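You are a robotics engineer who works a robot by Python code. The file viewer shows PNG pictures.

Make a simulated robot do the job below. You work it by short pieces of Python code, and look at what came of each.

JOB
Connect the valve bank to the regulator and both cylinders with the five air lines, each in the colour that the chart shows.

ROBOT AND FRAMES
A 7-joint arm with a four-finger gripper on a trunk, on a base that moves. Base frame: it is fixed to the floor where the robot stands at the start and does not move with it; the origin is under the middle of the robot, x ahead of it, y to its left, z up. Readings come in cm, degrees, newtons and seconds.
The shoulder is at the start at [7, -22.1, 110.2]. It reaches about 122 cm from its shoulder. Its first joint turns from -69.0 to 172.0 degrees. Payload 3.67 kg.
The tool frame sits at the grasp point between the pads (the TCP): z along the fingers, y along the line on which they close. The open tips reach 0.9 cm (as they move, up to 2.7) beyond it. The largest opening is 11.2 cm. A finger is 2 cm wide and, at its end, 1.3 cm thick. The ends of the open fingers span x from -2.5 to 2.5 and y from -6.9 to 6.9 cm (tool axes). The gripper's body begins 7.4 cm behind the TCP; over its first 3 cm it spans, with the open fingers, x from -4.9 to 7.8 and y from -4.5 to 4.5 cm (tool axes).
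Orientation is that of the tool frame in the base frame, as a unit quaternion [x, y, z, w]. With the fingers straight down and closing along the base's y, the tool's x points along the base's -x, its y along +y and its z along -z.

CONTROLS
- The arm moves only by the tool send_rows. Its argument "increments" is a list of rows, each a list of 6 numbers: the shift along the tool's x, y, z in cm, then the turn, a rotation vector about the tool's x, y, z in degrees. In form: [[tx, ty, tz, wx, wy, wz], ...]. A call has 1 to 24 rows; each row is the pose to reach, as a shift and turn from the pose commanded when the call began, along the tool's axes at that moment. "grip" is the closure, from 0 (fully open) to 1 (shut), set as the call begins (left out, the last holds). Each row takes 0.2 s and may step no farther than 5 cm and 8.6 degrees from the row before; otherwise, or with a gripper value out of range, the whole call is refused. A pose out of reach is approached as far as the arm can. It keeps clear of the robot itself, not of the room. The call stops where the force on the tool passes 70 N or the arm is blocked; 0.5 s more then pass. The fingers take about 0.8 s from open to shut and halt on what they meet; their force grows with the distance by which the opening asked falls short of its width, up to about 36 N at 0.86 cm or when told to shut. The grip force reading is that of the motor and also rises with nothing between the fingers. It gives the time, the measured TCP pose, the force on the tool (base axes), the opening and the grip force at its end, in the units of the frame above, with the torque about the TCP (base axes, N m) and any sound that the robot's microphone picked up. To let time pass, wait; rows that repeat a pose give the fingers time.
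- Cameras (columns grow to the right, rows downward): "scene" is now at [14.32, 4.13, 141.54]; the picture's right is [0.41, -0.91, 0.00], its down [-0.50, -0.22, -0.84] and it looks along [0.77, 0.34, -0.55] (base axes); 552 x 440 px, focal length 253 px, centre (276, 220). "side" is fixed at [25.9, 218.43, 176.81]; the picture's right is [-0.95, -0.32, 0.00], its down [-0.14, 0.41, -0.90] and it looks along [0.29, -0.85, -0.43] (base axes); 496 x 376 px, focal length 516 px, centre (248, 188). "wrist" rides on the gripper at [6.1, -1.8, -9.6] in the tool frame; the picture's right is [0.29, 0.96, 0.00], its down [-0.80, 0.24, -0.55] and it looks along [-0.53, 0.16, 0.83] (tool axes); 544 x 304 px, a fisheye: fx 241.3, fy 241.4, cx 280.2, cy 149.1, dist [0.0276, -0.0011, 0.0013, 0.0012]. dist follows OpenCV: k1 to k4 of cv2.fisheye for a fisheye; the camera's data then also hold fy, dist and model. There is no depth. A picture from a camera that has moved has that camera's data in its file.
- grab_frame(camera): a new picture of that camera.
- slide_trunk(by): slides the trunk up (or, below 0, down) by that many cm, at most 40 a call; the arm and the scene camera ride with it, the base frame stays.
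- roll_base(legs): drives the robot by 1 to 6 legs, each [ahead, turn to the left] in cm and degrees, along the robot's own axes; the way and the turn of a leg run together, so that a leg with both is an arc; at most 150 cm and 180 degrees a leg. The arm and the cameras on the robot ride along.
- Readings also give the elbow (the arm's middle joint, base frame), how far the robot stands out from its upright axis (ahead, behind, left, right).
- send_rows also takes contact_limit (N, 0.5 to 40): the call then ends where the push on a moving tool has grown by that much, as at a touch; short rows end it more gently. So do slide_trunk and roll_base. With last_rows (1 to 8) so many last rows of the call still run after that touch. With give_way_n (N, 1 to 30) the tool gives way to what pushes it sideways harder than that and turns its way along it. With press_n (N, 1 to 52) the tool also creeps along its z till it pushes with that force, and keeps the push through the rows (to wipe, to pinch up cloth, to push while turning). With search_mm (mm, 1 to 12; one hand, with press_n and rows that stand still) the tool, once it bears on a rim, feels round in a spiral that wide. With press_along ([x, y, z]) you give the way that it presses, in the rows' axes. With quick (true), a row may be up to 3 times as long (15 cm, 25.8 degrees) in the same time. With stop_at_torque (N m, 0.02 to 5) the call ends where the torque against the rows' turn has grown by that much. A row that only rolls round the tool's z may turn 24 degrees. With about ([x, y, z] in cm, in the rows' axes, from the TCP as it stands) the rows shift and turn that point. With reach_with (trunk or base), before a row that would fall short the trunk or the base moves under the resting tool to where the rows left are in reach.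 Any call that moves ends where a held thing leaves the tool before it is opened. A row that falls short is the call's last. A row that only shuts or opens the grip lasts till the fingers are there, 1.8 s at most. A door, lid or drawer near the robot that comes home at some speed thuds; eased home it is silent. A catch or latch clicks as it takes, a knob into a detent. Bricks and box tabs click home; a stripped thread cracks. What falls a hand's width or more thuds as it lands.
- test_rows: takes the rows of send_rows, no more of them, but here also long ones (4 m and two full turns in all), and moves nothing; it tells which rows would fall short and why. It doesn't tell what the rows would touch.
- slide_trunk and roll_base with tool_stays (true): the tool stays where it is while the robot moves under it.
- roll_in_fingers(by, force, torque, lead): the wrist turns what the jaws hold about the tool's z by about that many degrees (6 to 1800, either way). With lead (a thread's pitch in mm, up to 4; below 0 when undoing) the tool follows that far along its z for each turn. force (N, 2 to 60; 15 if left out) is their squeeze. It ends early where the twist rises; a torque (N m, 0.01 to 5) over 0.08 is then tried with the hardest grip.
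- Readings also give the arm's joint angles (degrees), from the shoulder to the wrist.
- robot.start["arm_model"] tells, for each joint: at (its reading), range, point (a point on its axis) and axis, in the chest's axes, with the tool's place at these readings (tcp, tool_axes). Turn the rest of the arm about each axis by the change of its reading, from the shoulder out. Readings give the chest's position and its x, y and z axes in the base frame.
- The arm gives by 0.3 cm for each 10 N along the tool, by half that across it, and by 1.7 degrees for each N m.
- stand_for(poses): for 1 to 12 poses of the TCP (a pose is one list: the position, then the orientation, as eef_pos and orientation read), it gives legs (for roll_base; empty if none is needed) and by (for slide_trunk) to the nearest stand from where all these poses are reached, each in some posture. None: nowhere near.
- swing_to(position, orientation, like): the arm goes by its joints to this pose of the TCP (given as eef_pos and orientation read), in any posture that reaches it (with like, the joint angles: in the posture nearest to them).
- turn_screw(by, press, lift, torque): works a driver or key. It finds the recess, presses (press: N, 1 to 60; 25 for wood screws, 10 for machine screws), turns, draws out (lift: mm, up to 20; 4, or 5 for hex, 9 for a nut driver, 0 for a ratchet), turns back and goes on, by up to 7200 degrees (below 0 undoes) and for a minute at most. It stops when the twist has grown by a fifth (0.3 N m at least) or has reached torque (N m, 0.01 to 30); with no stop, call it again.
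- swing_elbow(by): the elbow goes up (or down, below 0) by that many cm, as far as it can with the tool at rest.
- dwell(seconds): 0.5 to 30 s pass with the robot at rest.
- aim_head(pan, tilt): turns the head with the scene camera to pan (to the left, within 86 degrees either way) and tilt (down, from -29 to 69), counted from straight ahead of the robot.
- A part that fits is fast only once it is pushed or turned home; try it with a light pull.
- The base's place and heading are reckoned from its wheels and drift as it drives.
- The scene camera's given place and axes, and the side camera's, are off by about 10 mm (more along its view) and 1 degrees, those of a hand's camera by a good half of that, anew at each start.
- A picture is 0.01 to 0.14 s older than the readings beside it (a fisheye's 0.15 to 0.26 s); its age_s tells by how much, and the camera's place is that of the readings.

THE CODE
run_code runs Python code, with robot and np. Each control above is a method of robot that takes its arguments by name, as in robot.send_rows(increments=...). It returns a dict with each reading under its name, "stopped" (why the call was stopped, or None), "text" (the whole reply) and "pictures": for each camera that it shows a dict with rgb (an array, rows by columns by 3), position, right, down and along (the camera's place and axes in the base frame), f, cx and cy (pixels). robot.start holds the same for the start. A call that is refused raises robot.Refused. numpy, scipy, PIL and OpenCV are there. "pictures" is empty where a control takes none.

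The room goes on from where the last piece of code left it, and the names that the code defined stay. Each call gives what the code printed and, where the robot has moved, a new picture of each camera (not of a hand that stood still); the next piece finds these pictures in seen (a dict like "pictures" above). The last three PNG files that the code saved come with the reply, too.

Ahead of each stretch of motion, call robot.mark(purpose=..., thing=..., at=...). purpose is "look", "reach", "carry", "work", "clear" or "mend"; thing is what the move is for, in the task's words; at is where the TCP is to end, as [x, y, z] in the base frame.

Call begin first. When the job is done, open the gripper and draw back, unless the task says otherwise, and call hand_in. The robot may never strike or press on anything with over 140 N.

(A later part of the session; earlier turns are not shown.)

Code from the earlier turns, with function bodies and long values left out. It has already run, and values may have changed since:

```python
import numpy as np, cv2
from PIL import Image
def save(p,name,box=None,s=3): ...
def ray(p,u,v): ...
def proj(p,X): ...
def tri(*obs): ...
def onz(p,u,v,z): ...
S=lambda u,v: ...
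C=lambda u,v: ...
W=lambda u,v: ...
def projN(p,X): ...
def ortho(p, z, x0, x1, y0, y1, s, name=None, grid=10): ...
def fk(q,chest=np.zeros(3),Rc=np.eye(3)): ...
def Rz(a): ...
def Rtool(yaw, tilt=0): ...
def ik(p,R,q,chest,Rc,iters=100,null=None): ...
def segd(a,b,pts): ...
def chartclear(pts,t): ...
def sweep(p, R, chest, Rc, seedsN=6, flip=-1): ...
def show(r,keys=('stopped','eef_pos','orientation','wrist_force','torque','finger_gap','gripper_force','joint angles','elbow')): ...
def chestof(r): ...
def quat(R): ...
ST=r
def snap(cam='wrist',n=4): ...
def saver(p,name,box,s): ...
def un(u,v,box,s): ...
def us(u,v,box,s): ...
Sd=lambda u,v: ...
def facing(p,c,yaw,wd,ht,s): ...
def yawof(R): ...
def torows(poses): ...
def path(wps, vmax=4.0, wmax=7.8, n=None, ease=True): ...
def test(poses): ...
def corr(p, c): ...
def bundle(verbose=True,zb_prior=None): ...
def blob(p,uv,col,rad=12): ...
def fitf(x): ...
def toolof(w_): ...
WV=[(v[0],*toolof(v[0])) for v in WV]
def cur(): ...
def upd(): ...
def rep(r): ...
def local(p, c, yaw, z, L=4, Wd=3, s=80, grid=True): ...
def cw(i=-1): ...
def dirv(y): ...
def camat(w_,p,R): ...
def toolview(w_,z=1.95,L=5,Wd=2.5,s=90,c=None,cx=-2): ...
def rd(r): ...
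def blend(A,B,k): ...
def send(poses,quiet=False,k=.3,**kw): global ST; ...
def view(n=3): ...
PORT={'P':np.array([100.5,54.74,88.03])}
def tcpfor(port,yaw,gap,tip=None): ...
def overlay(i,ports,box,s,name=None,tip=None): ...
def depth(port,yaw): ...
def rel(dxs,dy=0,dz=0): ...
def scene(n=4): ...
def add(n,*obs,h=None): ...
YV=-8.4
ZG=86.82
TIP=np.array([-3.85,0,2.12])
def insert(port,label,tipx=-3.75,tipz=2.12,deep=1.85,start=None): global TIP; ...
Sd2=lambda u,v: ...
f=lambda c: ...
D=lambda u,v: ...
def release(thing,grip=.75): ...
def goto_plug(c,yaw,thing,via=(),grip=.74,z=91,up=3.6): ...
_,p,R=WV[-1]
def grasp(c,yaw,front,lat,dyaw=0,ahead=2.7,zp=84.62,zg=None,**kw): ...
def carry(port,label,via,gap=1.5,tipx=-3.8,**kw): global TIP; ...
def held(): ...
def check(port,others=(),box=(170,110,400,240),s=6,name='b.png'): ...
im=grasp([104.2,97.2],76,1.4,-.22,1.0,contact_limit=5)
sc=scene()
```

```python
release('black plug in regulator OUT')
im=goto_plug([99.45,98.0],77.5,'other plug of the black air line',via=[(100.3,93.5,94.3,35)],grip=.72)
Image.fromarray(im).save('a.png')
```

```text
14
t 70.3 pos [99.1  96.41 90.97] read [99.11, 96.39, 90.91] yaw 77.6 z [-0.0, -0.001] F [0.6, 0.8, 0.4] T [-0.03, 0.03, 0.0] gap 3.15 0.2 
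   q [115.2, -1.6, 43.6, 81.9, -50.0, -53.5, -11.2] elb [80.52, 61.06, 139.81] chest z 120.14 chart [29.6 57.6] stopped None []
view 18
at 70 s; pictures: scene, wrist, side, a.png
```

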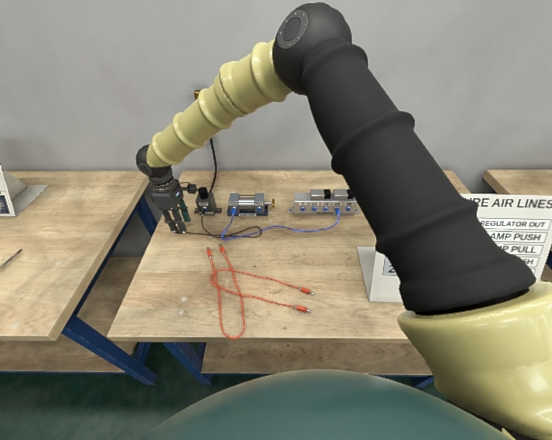

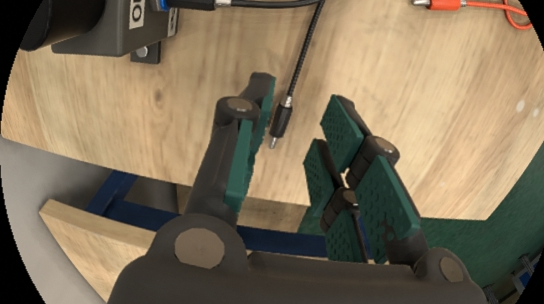

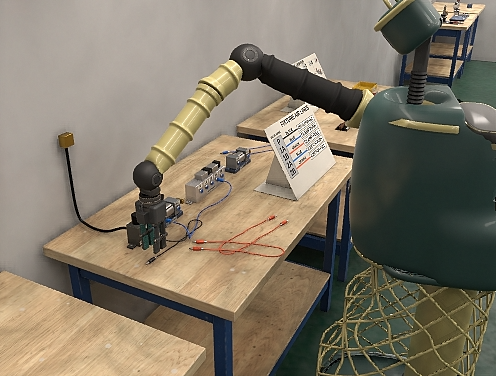

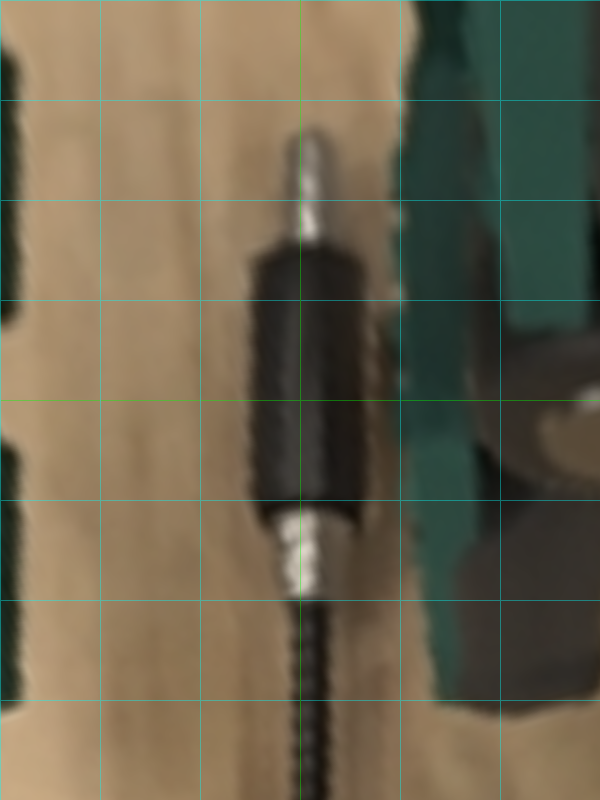

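```python
im=grasp([99.45,98.0],77.5,1.6,-.08,0,ahead=2.72)
Image.fromarray(im).save('a.png')
if held():
    robot.mark(purpose='carry',thing='black air line to valve bank port P',at=tcpfor(PORT['P'],YV,-1.0).round(1).tolist())
    ps=path([(97.5,96,90,75),(88,92.5,95,62),(78.5,82,96,35),(78,68,95,5)]);print(len(ps));test(ps)
    send(ps);w=view();sc=scene()
    save(sc,'b.png',(150,175,370,300),6)
    save(snap('side'),'c.png',(110,150,290,280),7)
```

```text
view 19
t 72.2 pos [99.21 96.54 86.8 ] read [99.21, 96.53, 86.77] yaw 77.5 z [-0.001, -0.001] F [-0.6, -0.6, 0.2] T [0.04, 0.03, 0.02] gap 1.21 36.0 
   q [112.2, -2.7, 42.2, 80.6, -51.3, -51.4, -10.6] elb [81.35, 61.9, 137.3] chest z 120.18 chart [28.4 57.9] stopped None []
view 20
14
every row is in reach
t 75.4 pos [77.95 68.   95.01] read [77.82, 68.0, 95.04] yaw 4.9 z [-0.001, 0.001] F [-0.1, 0.3, 0.3] T [0.01, 0.0, 0.01] gap 1.21 35.9 
   q [145.7, 3.3, 17.7, 131.6, -38.5, -20.2, 52.8] elb [65.6, 53.04, 161.37] chest z 120.19 chart [26.2 26.1] stopped None []
view 21
at 75 s; pictures: scene, wrist, side, a.png, b.png, c.png
```

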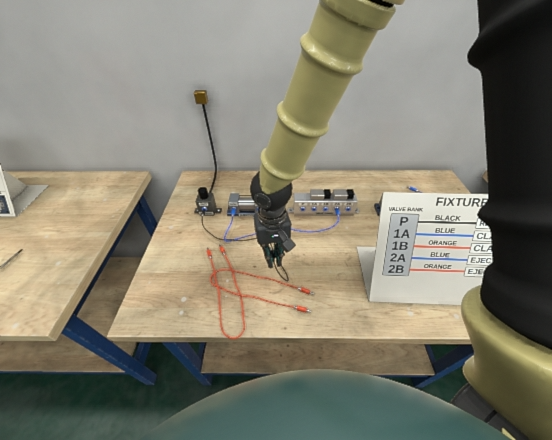

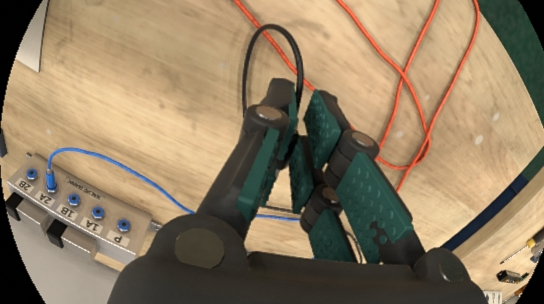

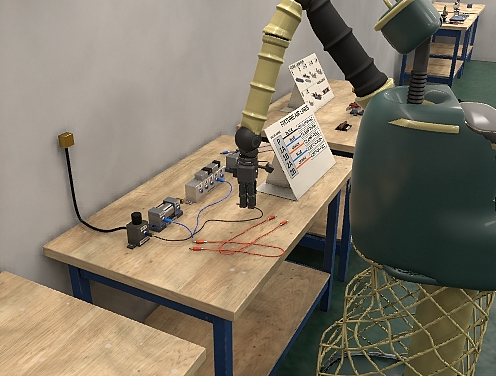

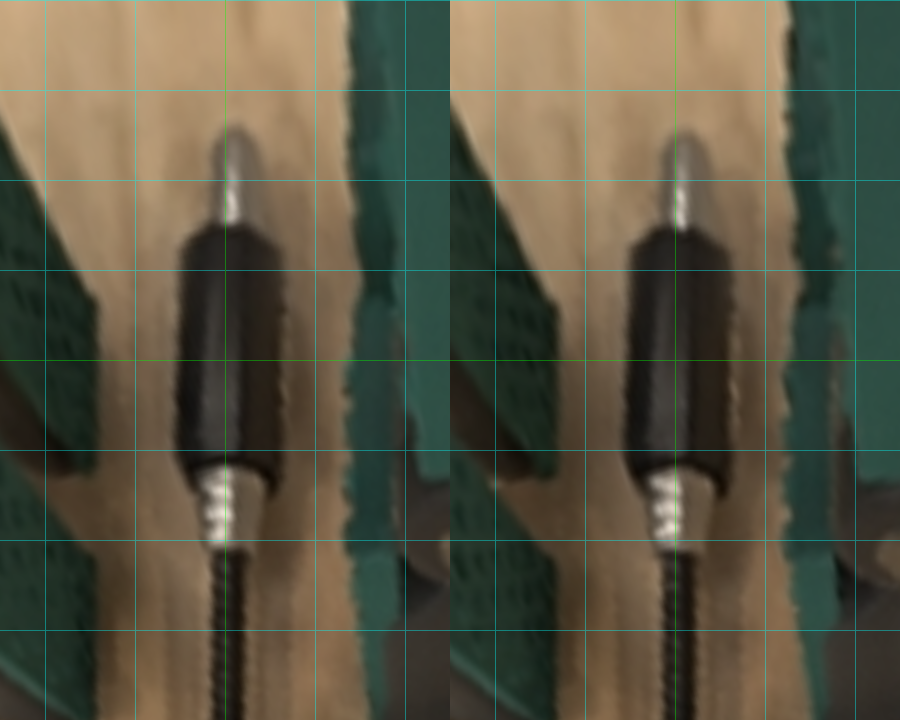

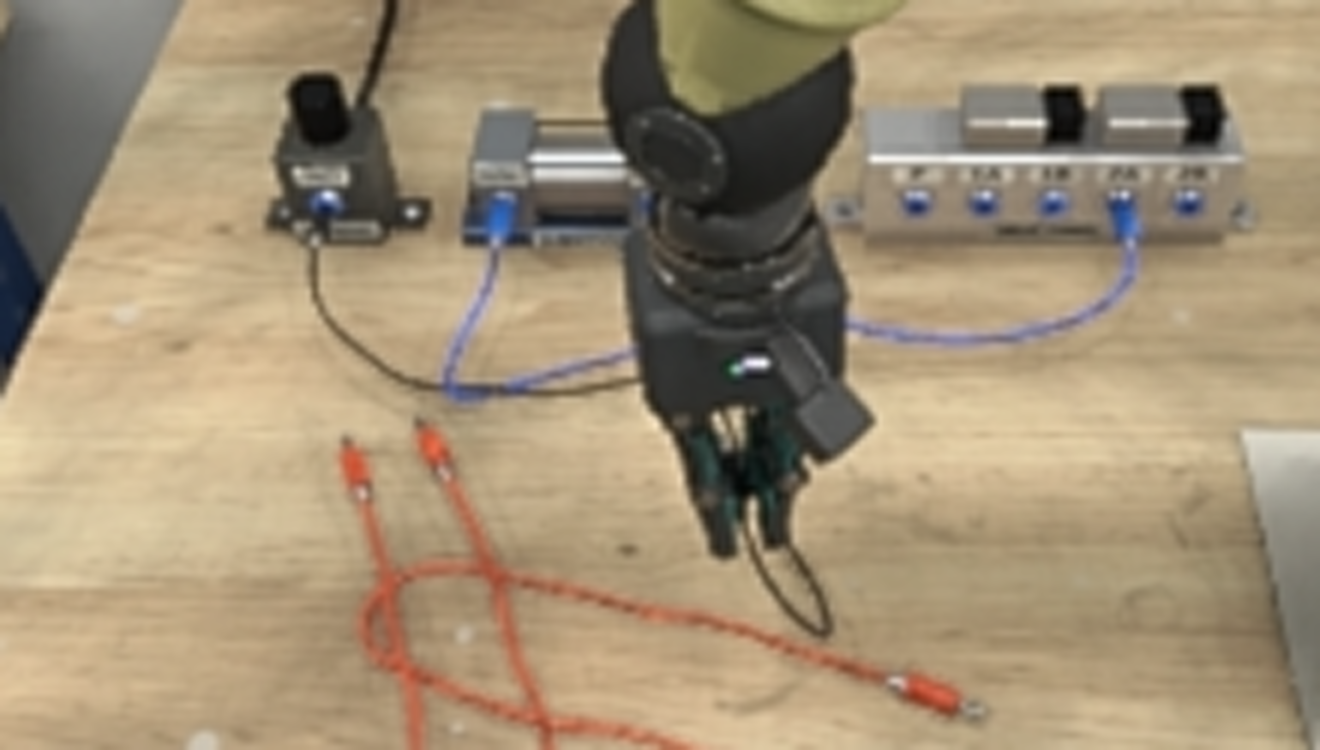

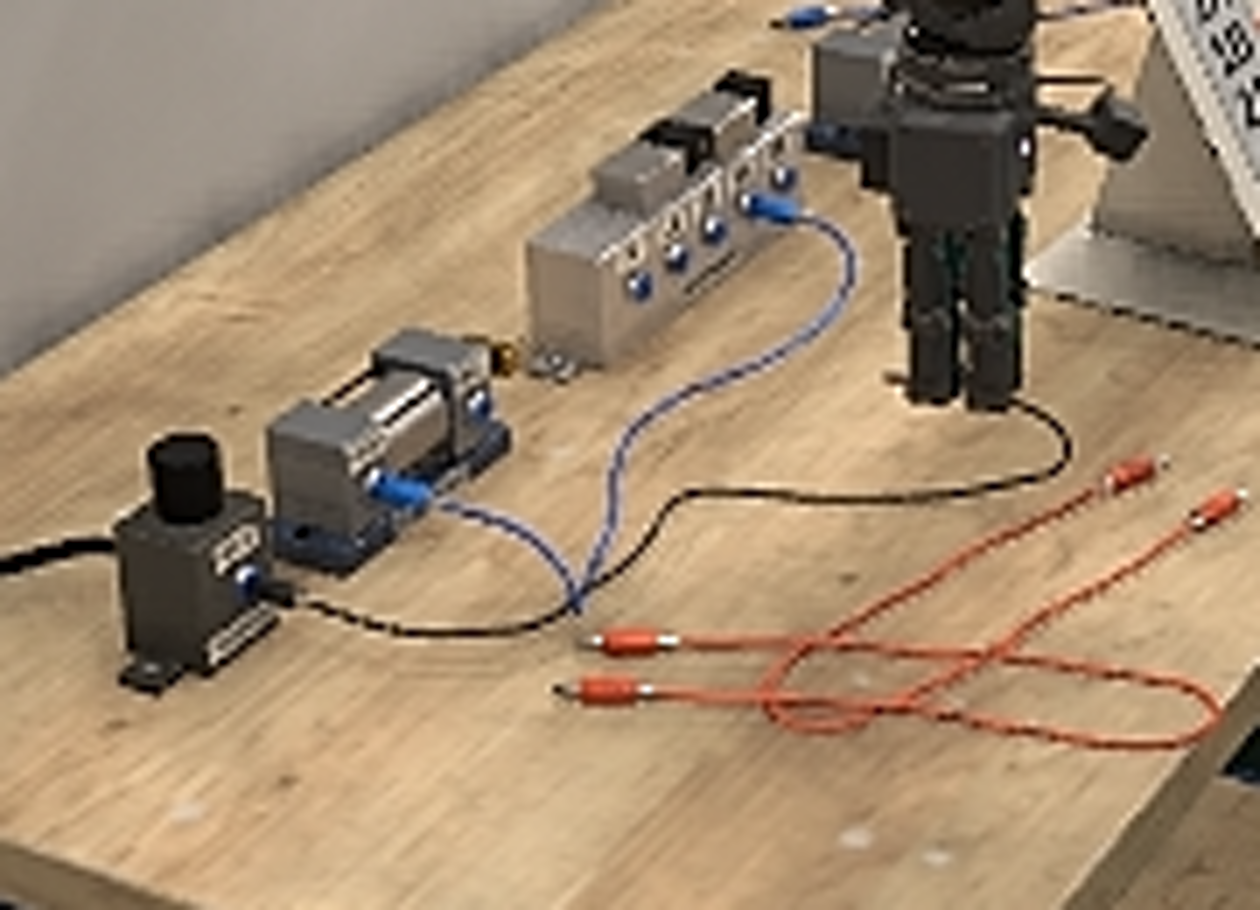

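```python
carry('P','black air line to valve bank port P',[(83,57,94.5,-5),(91,55.5,91.8,YV)],tipx=-3.75)
check('P',('1A','1B'),box=(150,110,400,240),s=5.5)
Image.fromarray(np.hstack([toolview(WV[11][0],2.12,L=4,cx=-1.5),toolview(WV[-1][0],2.12,L=4,cx=-1.5)])).save('a.png')
```

```text
9 [95.49 55.39 90.08]
t 77.7 pos [95.49 55.37 90.08] read [95.49, 55.34, 90.08] yaw -8.4 z [0.001, 0.001] F [-0.4, 0.5, 0.1] T [-0.02, -0.02, -0.03] gap 1.21 35.3 
   q [134.5, 16.8, 9.0, 111.3, -39.3, -29.3, 45.9] elb [73.13, 41.39, 152.86] chest z 120.14 chart [16.9 20.3] stopped None []
view 22
at 78 s; pictures: scene, wrist, side, b.png, a.png
```

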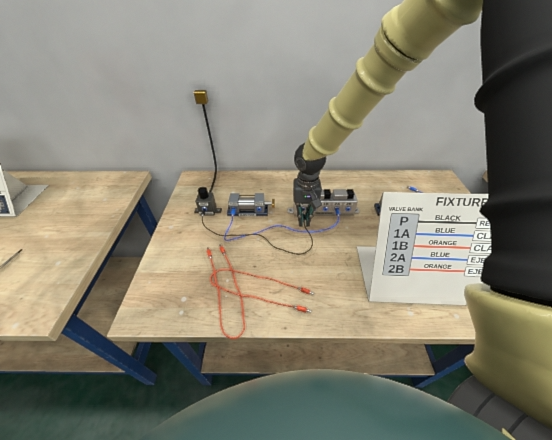

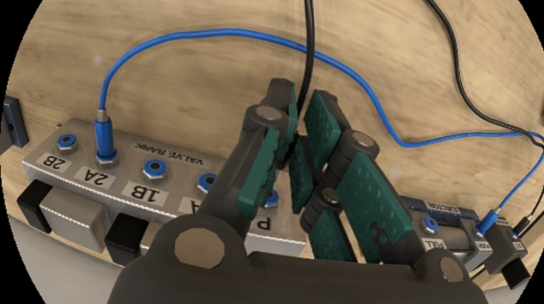

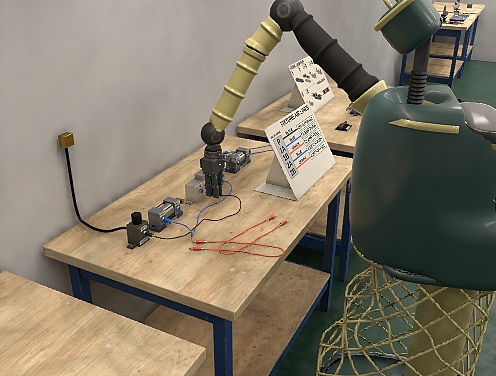

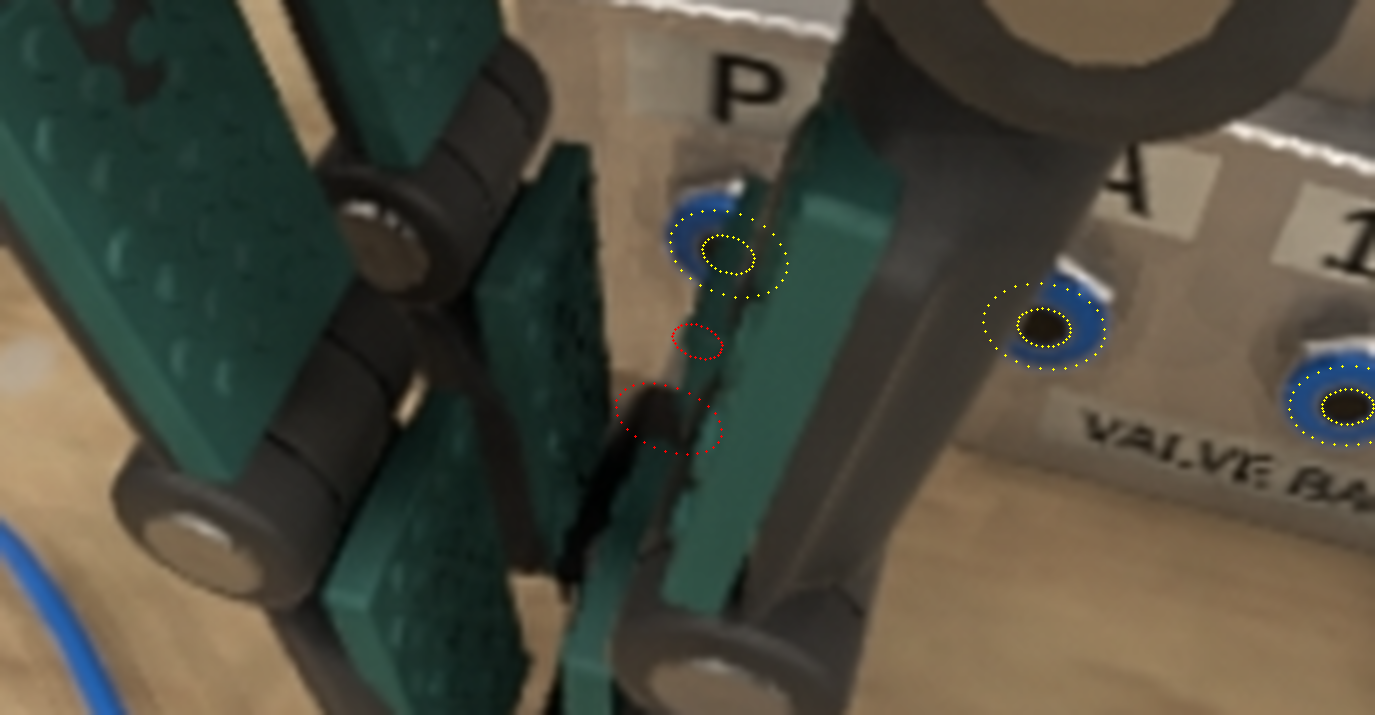

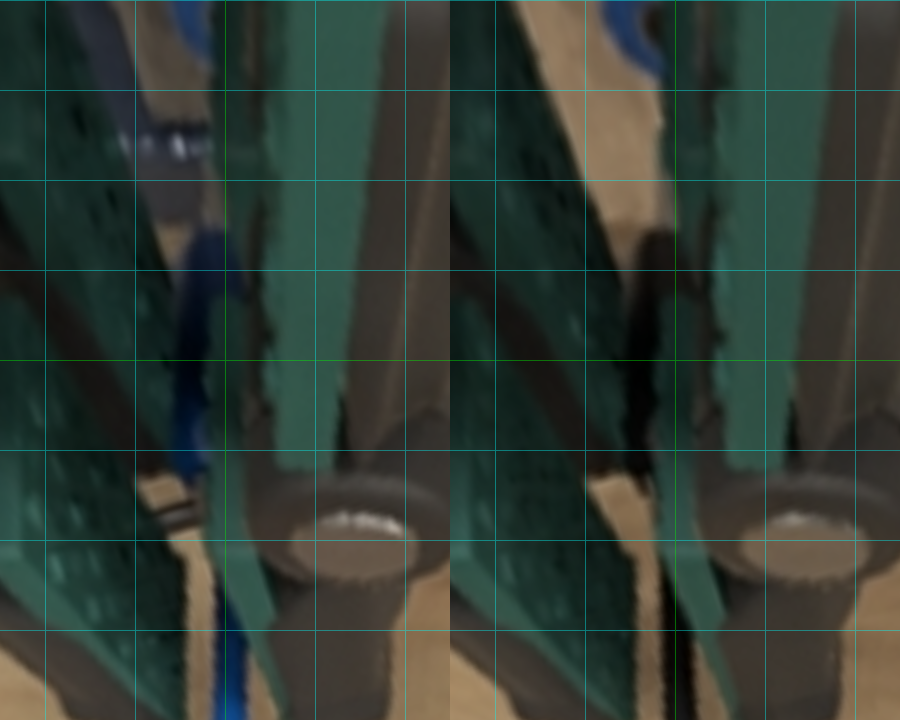

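```python
ok=insert(PORT['P'],'black plug into port P',tipx=-3.75)
w=view();sc=scene()
ortho(sc,84.6,58,112,30,100,18,'a.png',5)
save(snap('side'),'b.png',(110,130,300,280),7)
Image.fromarray(np.hstack([local(cw(0),[89.4,83.3],20,84.62,s=100,Wd=3),local(cw(0),[88.6,87.3],14,84.62,s=100,Wd=3)])).save('c.png')
```

```text
t 80.8 pos [97.91 54.97 90.12] read [97.91, 54.97, 90.12] yaw -8.1 z [-0.012, 0.005] F [-22.9, 3.8, 5.4] T [0.02, 0.44, -0.04] gap 1.21 35.7 
   q [132.7, 18.2, 10.3, 106.8, -38.0, -33.1, 43.1] elb [74.34, 40.25, 151.05] chest z 120.12 chart [17.9 22.5] stopped None ['heard: snap']
depth [ 0.93 -0.04 -0.01]
t 81.6 pos [97.64 55.07 90.08] read [98.03, 54.96, 90.07] yaw -8.4 z [0.0, 0.0] F [6.7, -0.3, 1.4] T [0.01, -0.13, 0.03] gap 1.21 36.1 
   q [133.4, 17.4, 9.5, 108.0, -38.4, -31.0, 43.9] elb [73.96, 40.94, 151.82] chest z 120.08 chart [17.9 22.1] stopped None []
pull: depth [ 1.1  -0.04  0.02] force along 6.7
view 23
at 82 s; pictures: scene, wrist, side, a.png, b.png, c.png
```

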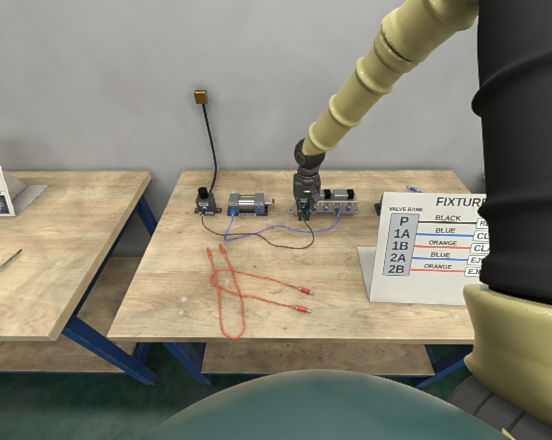

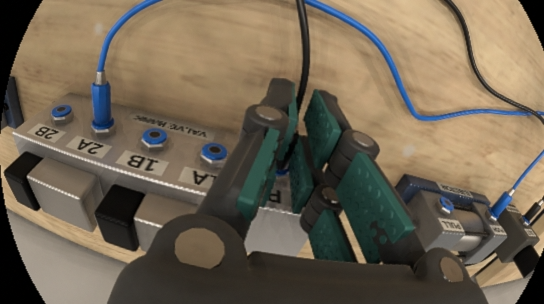

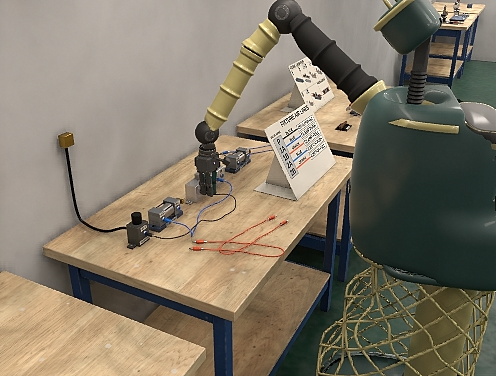

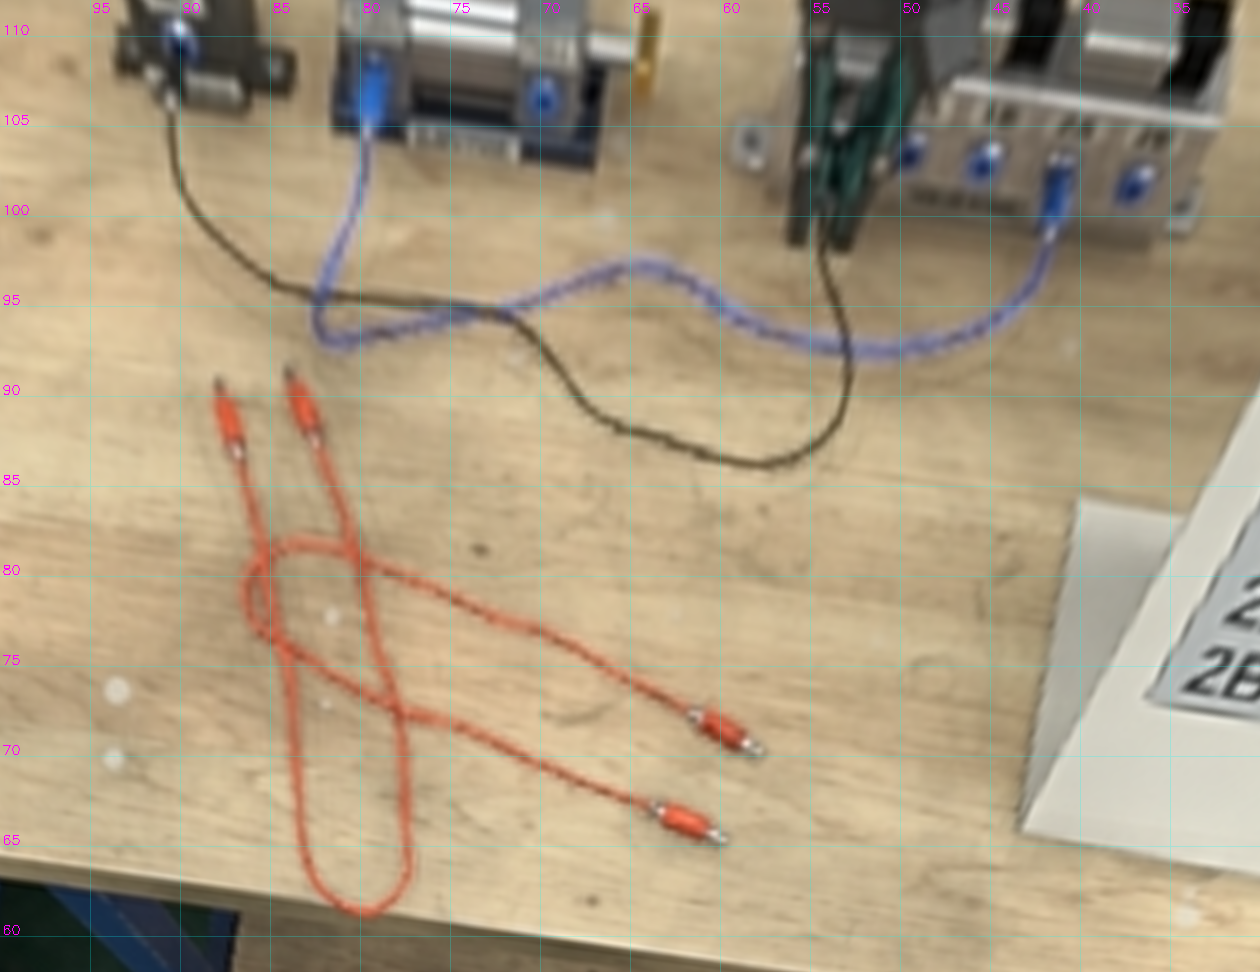

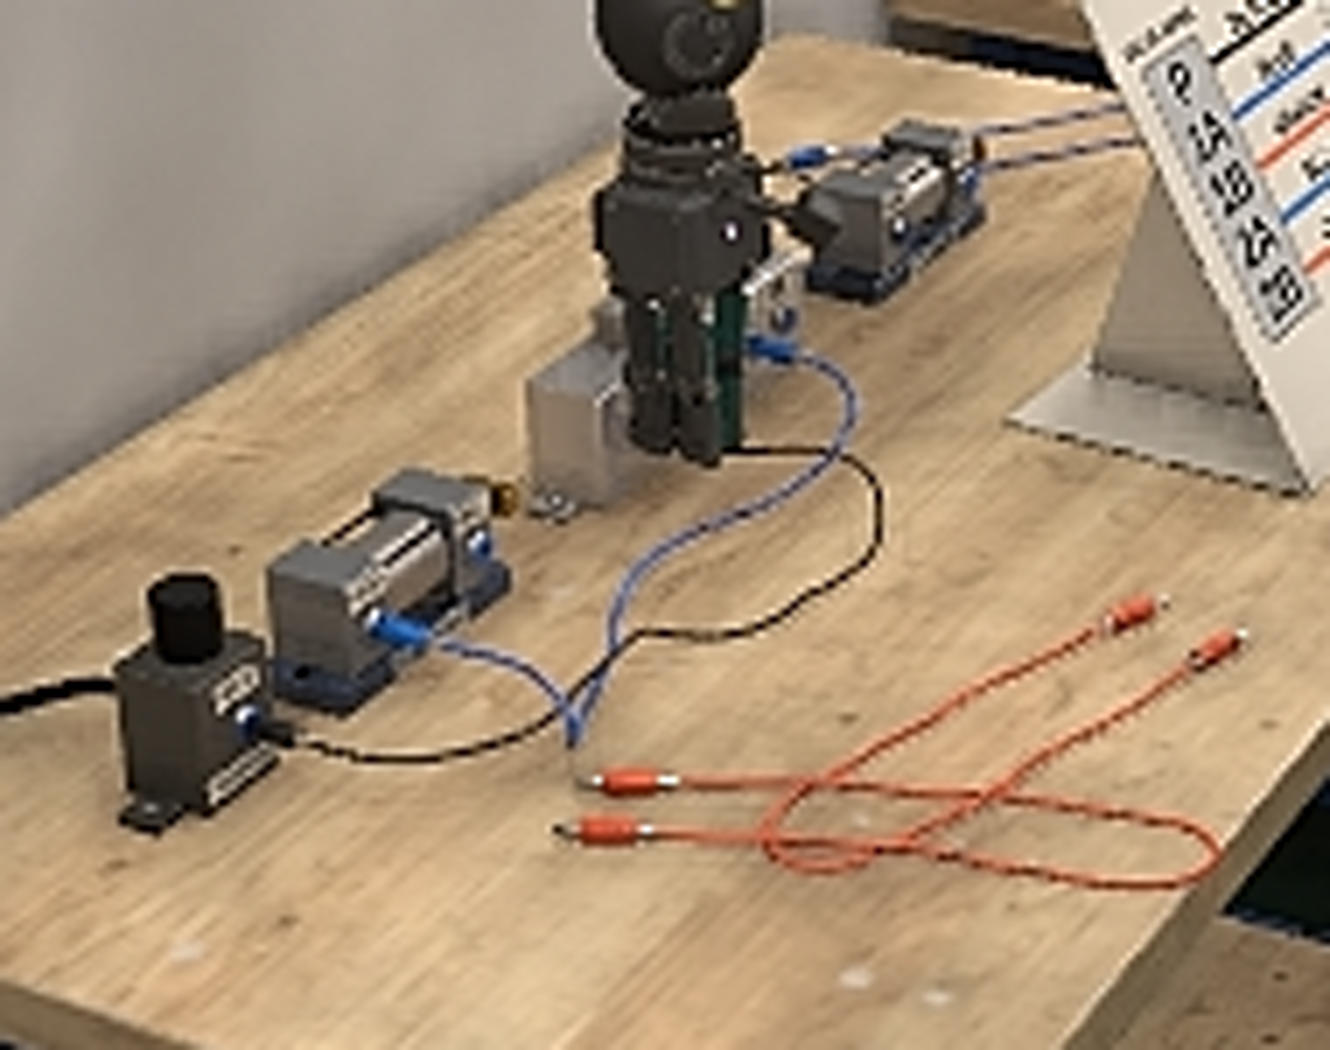

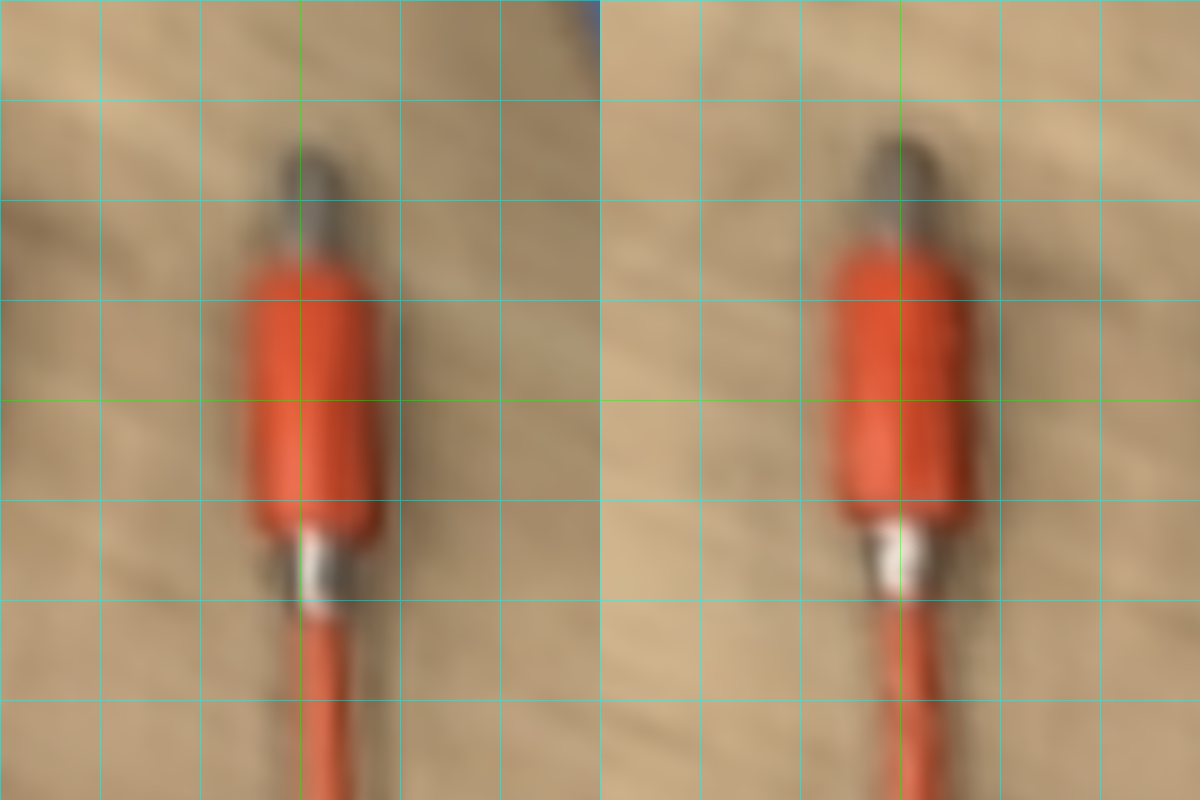

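```python
ims=[]
for i in (21,0,13,18):
    ims.append(ortho(cw(i),84.3,69,85,74,89,40,None,0))
Image.fromarray(np.vstack([np.hstack(ims[:2]),np.hstack(ims[2:])])).save('a.png')
saver(WV[21][0],'b.png',(350,30,470,200),7)
```

```text
at 82 s; pictures: a.png, b.png
```

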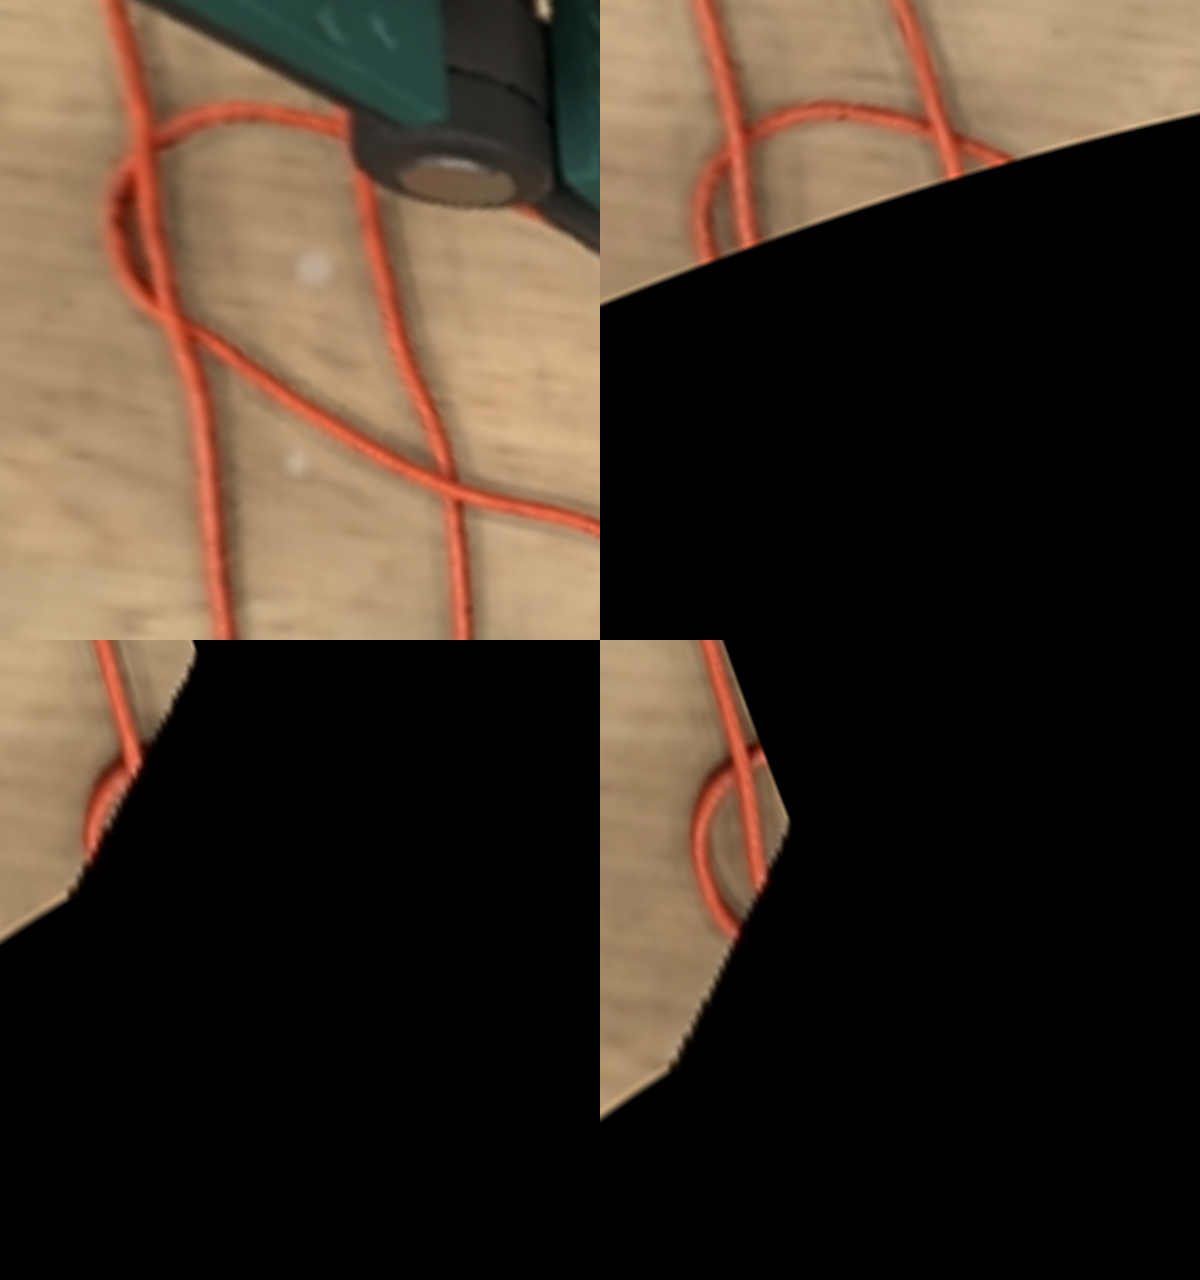

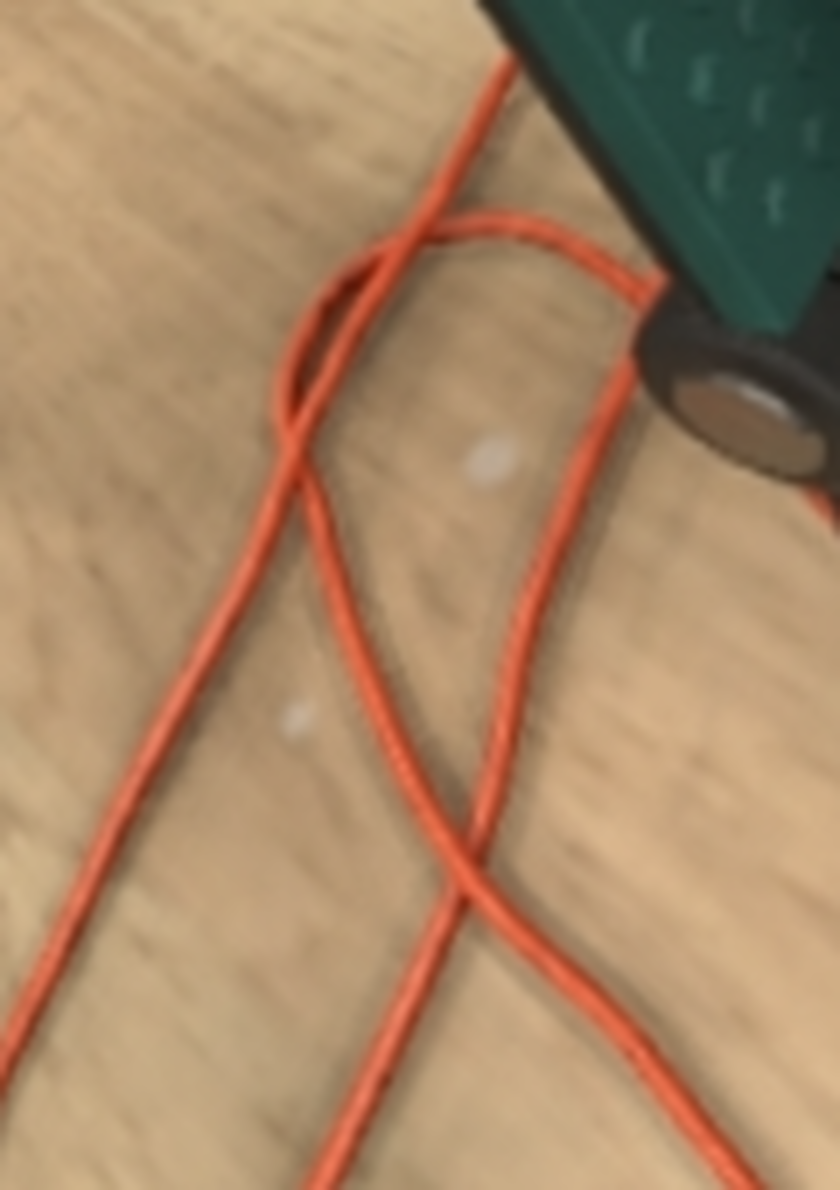

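```python
def sim(ps,q=None,dz=0,every=2,show=True):
    q=np.array(ST['joint angles'] if q is None else q,float);ch=np.array([23.55,71.48,ST['chest position'][2]+dz]);Rc=Rz(7.8)
    p0,R0_=fk(q,ch,Rc)[:2];mn=[99,99]
    for i,(p,R) in enumerate(ps):
        for s_ in(.25,.5,.75,1): q,e=ik(*blend((p0,R0_),(p,R),s_),q,ch,Rc,20)
        p0,R0_=p,R;t,_,pts,_=fk(q,ch,Rc);c=chartclear(pts,t);mn=np.minimum(mn,c)
        if show and(i%every==0 or i==len(ps)-1): print(p.round(0),round(yawof(R)),q.round(0),pts[3].round(0),np.round(c,1),round(e,2))
    print('min clearance',mn.round(1));return q
CH=np.array([np.array([80.2,41.2,110.4])*(1-s)+np.array([74.0,0.3,110.4])*s for s in np.linspace(0,1,30)])
p,R=cur();g=np.array([71.46,59.87,0])-1.62*dirv(-121)
ps=path([(p[0]-.3,p[1],p[2]+3.6,YV),(86,60,95,-55),(g[0],g[1],91,-121),(g[0],g[1],86.8,-121)])
q=sim(ps);test(ps)
```

```text
[98. 55. 91.] -8 [135.  18.  10. 108. -38. -33.  44.] [ 73.  41. 152.] [19.9 22.2] 0.0
[95. 56. 94.] -17 [139.  15.   9. 113. -34. -32.  51.] [ 71.  42. 156.] [20.8 20.9] 0.01
[91. 58. 95.] -32 [142.  11.   7. 117. -28. -28.  64.] [ 69.  46. 158.] [20.9 20.1] 0.01
[88. 59. 95.] -47 [144.   6.   6. 122. -21. -24.  75.] [ 67.  50. 160.] [20.9 19.8] 0.01
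[85. 60. 95.] -62 [146.   2.   5. 126. -14. -20.  85.] [ 66.  53. 161.] [20.6 19.5] 0.01
[81. 61. 95.] -77 [147.  -1.   4. 130.  -6. -17.  94.] [ 64.  56. 162.] [20.5 19.4] 0.01
[78. 61. 94.] -92 [148.  -3.   4. 134.   2. -14. 103.] [ 63.  58. 162.] [20.6 19.7] 0.01
[75. 61. 94.] -107 [148.  -5.   5. 137.   9. -11. 112.] [ 63.  59. 162.] [21.2 20.5] 0.01
[72. 61. 91.] -121 [146.  -6.   6. 140.  17.  -5. 120.] [ 65.  60. 161.] [21.7 21.6] 0.01
[72. 61. 87.] -121 [139.  -5.   6. 139.  17.   0. 119.] [ 69.  60. 157.] [21.6 21.6] 0.0
min clearance [19.9 19.4]
every row is in reach
at 82 s; pictures: scene, wrist, side
```

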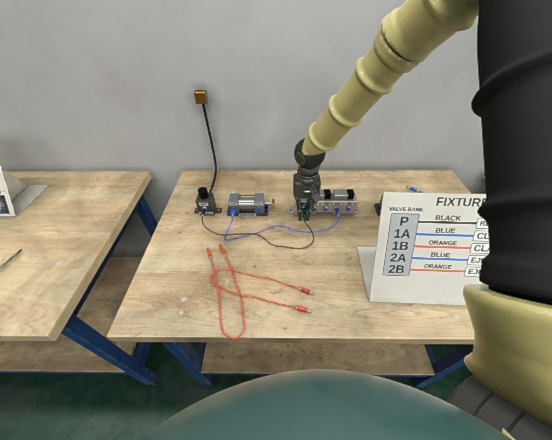

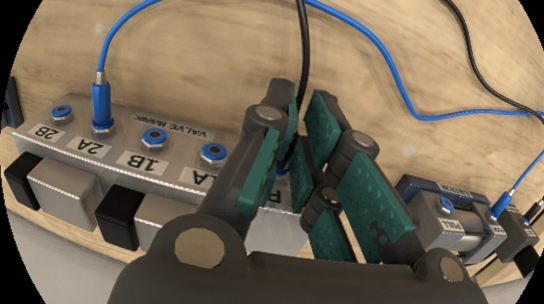

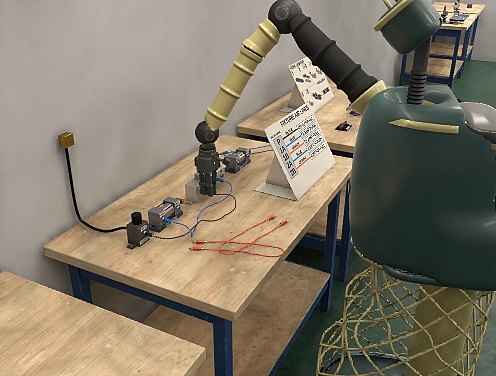

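```python
release('black plug in port P')
im=goto_plug([71.46,59.87],-121,'orange air line plug',via=[(86,60,95,-55)],grip=.72)
Image.fromarray(im).save('a.png')
```

```text
18
t 86.5 pos [72.26 61.21 90.98] read [72.17, 61.1, 90.94] yaw -121.0 z [0.001, 0.0] F [0.6, -0.1, -0.5] T [0.02, 0.0, -0.01] gap 3.08 0.1 
   q [145.4, -5.9, 5.7, 140.6, 19.8, -4.4, 117.1] elb [65.1, 60.45, 160.8] chest z 120.19 chart [21.7 21.5] stopped None []
view 24
at 87 s; pictures: scene, wrist, side, a.png
```

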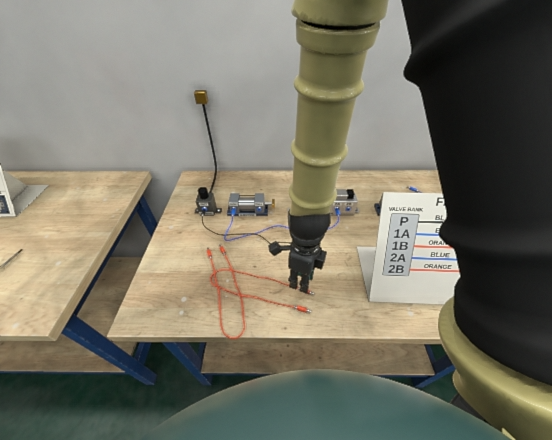

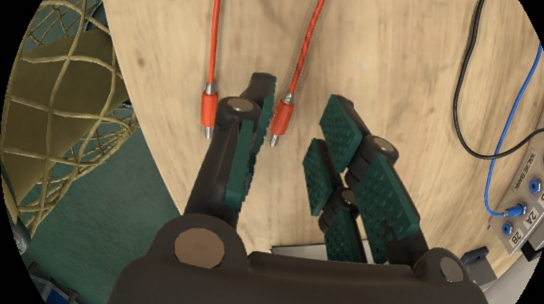

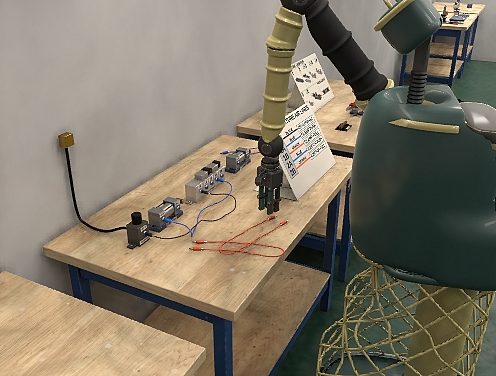

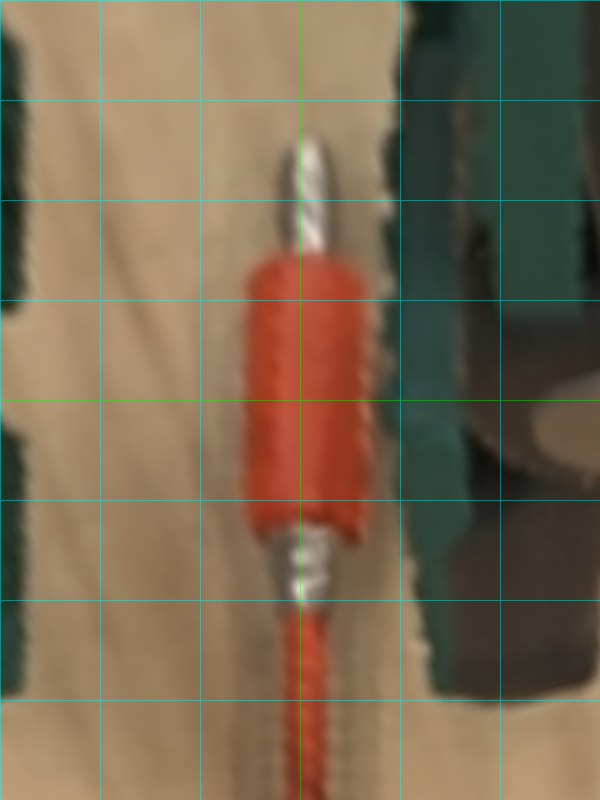

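```python
im=grasp([71.46,59.87],-121,1.47,-.07,0,ahead=2.72)
Image.fromarray(im).save('a.png')
if held():
    carry('1B','orange air line to valve bank port 1B',[(73.3,60.8,90.5,-110),(82,56,95,-55),(91,48.5,93,-12)],tipx=-3.75)
    check('1B',('1A','2B'),box=(150,110,400,240),s=5.5)
    sc=scene();ortho(sc,84.6,58,112,30,100,18,'c.png',5)
```

```text
view 25
t 88.5 pos [72.22 61.29 86.75] read [72.22, 61.31, 86.6] yaw -121.1 z [0.001, 0.001] F [0.3, -0.8, 0.3] T [-0.01, 0.04, 0.04] gap 1.19 35.8 
   q [139.1, -5.0, 6.0, 139.4, 20.6, 0.7, 116.4] elb [69.09, 60.49, 156.7] chest z 120.19 chart [21.5 21.6] stopped None []
view 26
18 [94.32 47.47 90.08]
t 92.7 pos [94.25 47.5  90.08] read [94.1, 47.55, 90.08] yaw -8.5 z [-0.0, -0.001] F [-0.2, 0.0, -0.1] T [0.02, -0.01, -0.02] gap 1.19 36.0 
   q [137.2, 23.2, 4.1, 113.3, -43.3, -29.5, 42.6] elb [71.28, 35.07, 152.71] chest z 119.99 chart [13.9 15.4] stopped None []
view 27
at 93 s; pictures: scene, wrist, side, a.png, b.png, c.png
```

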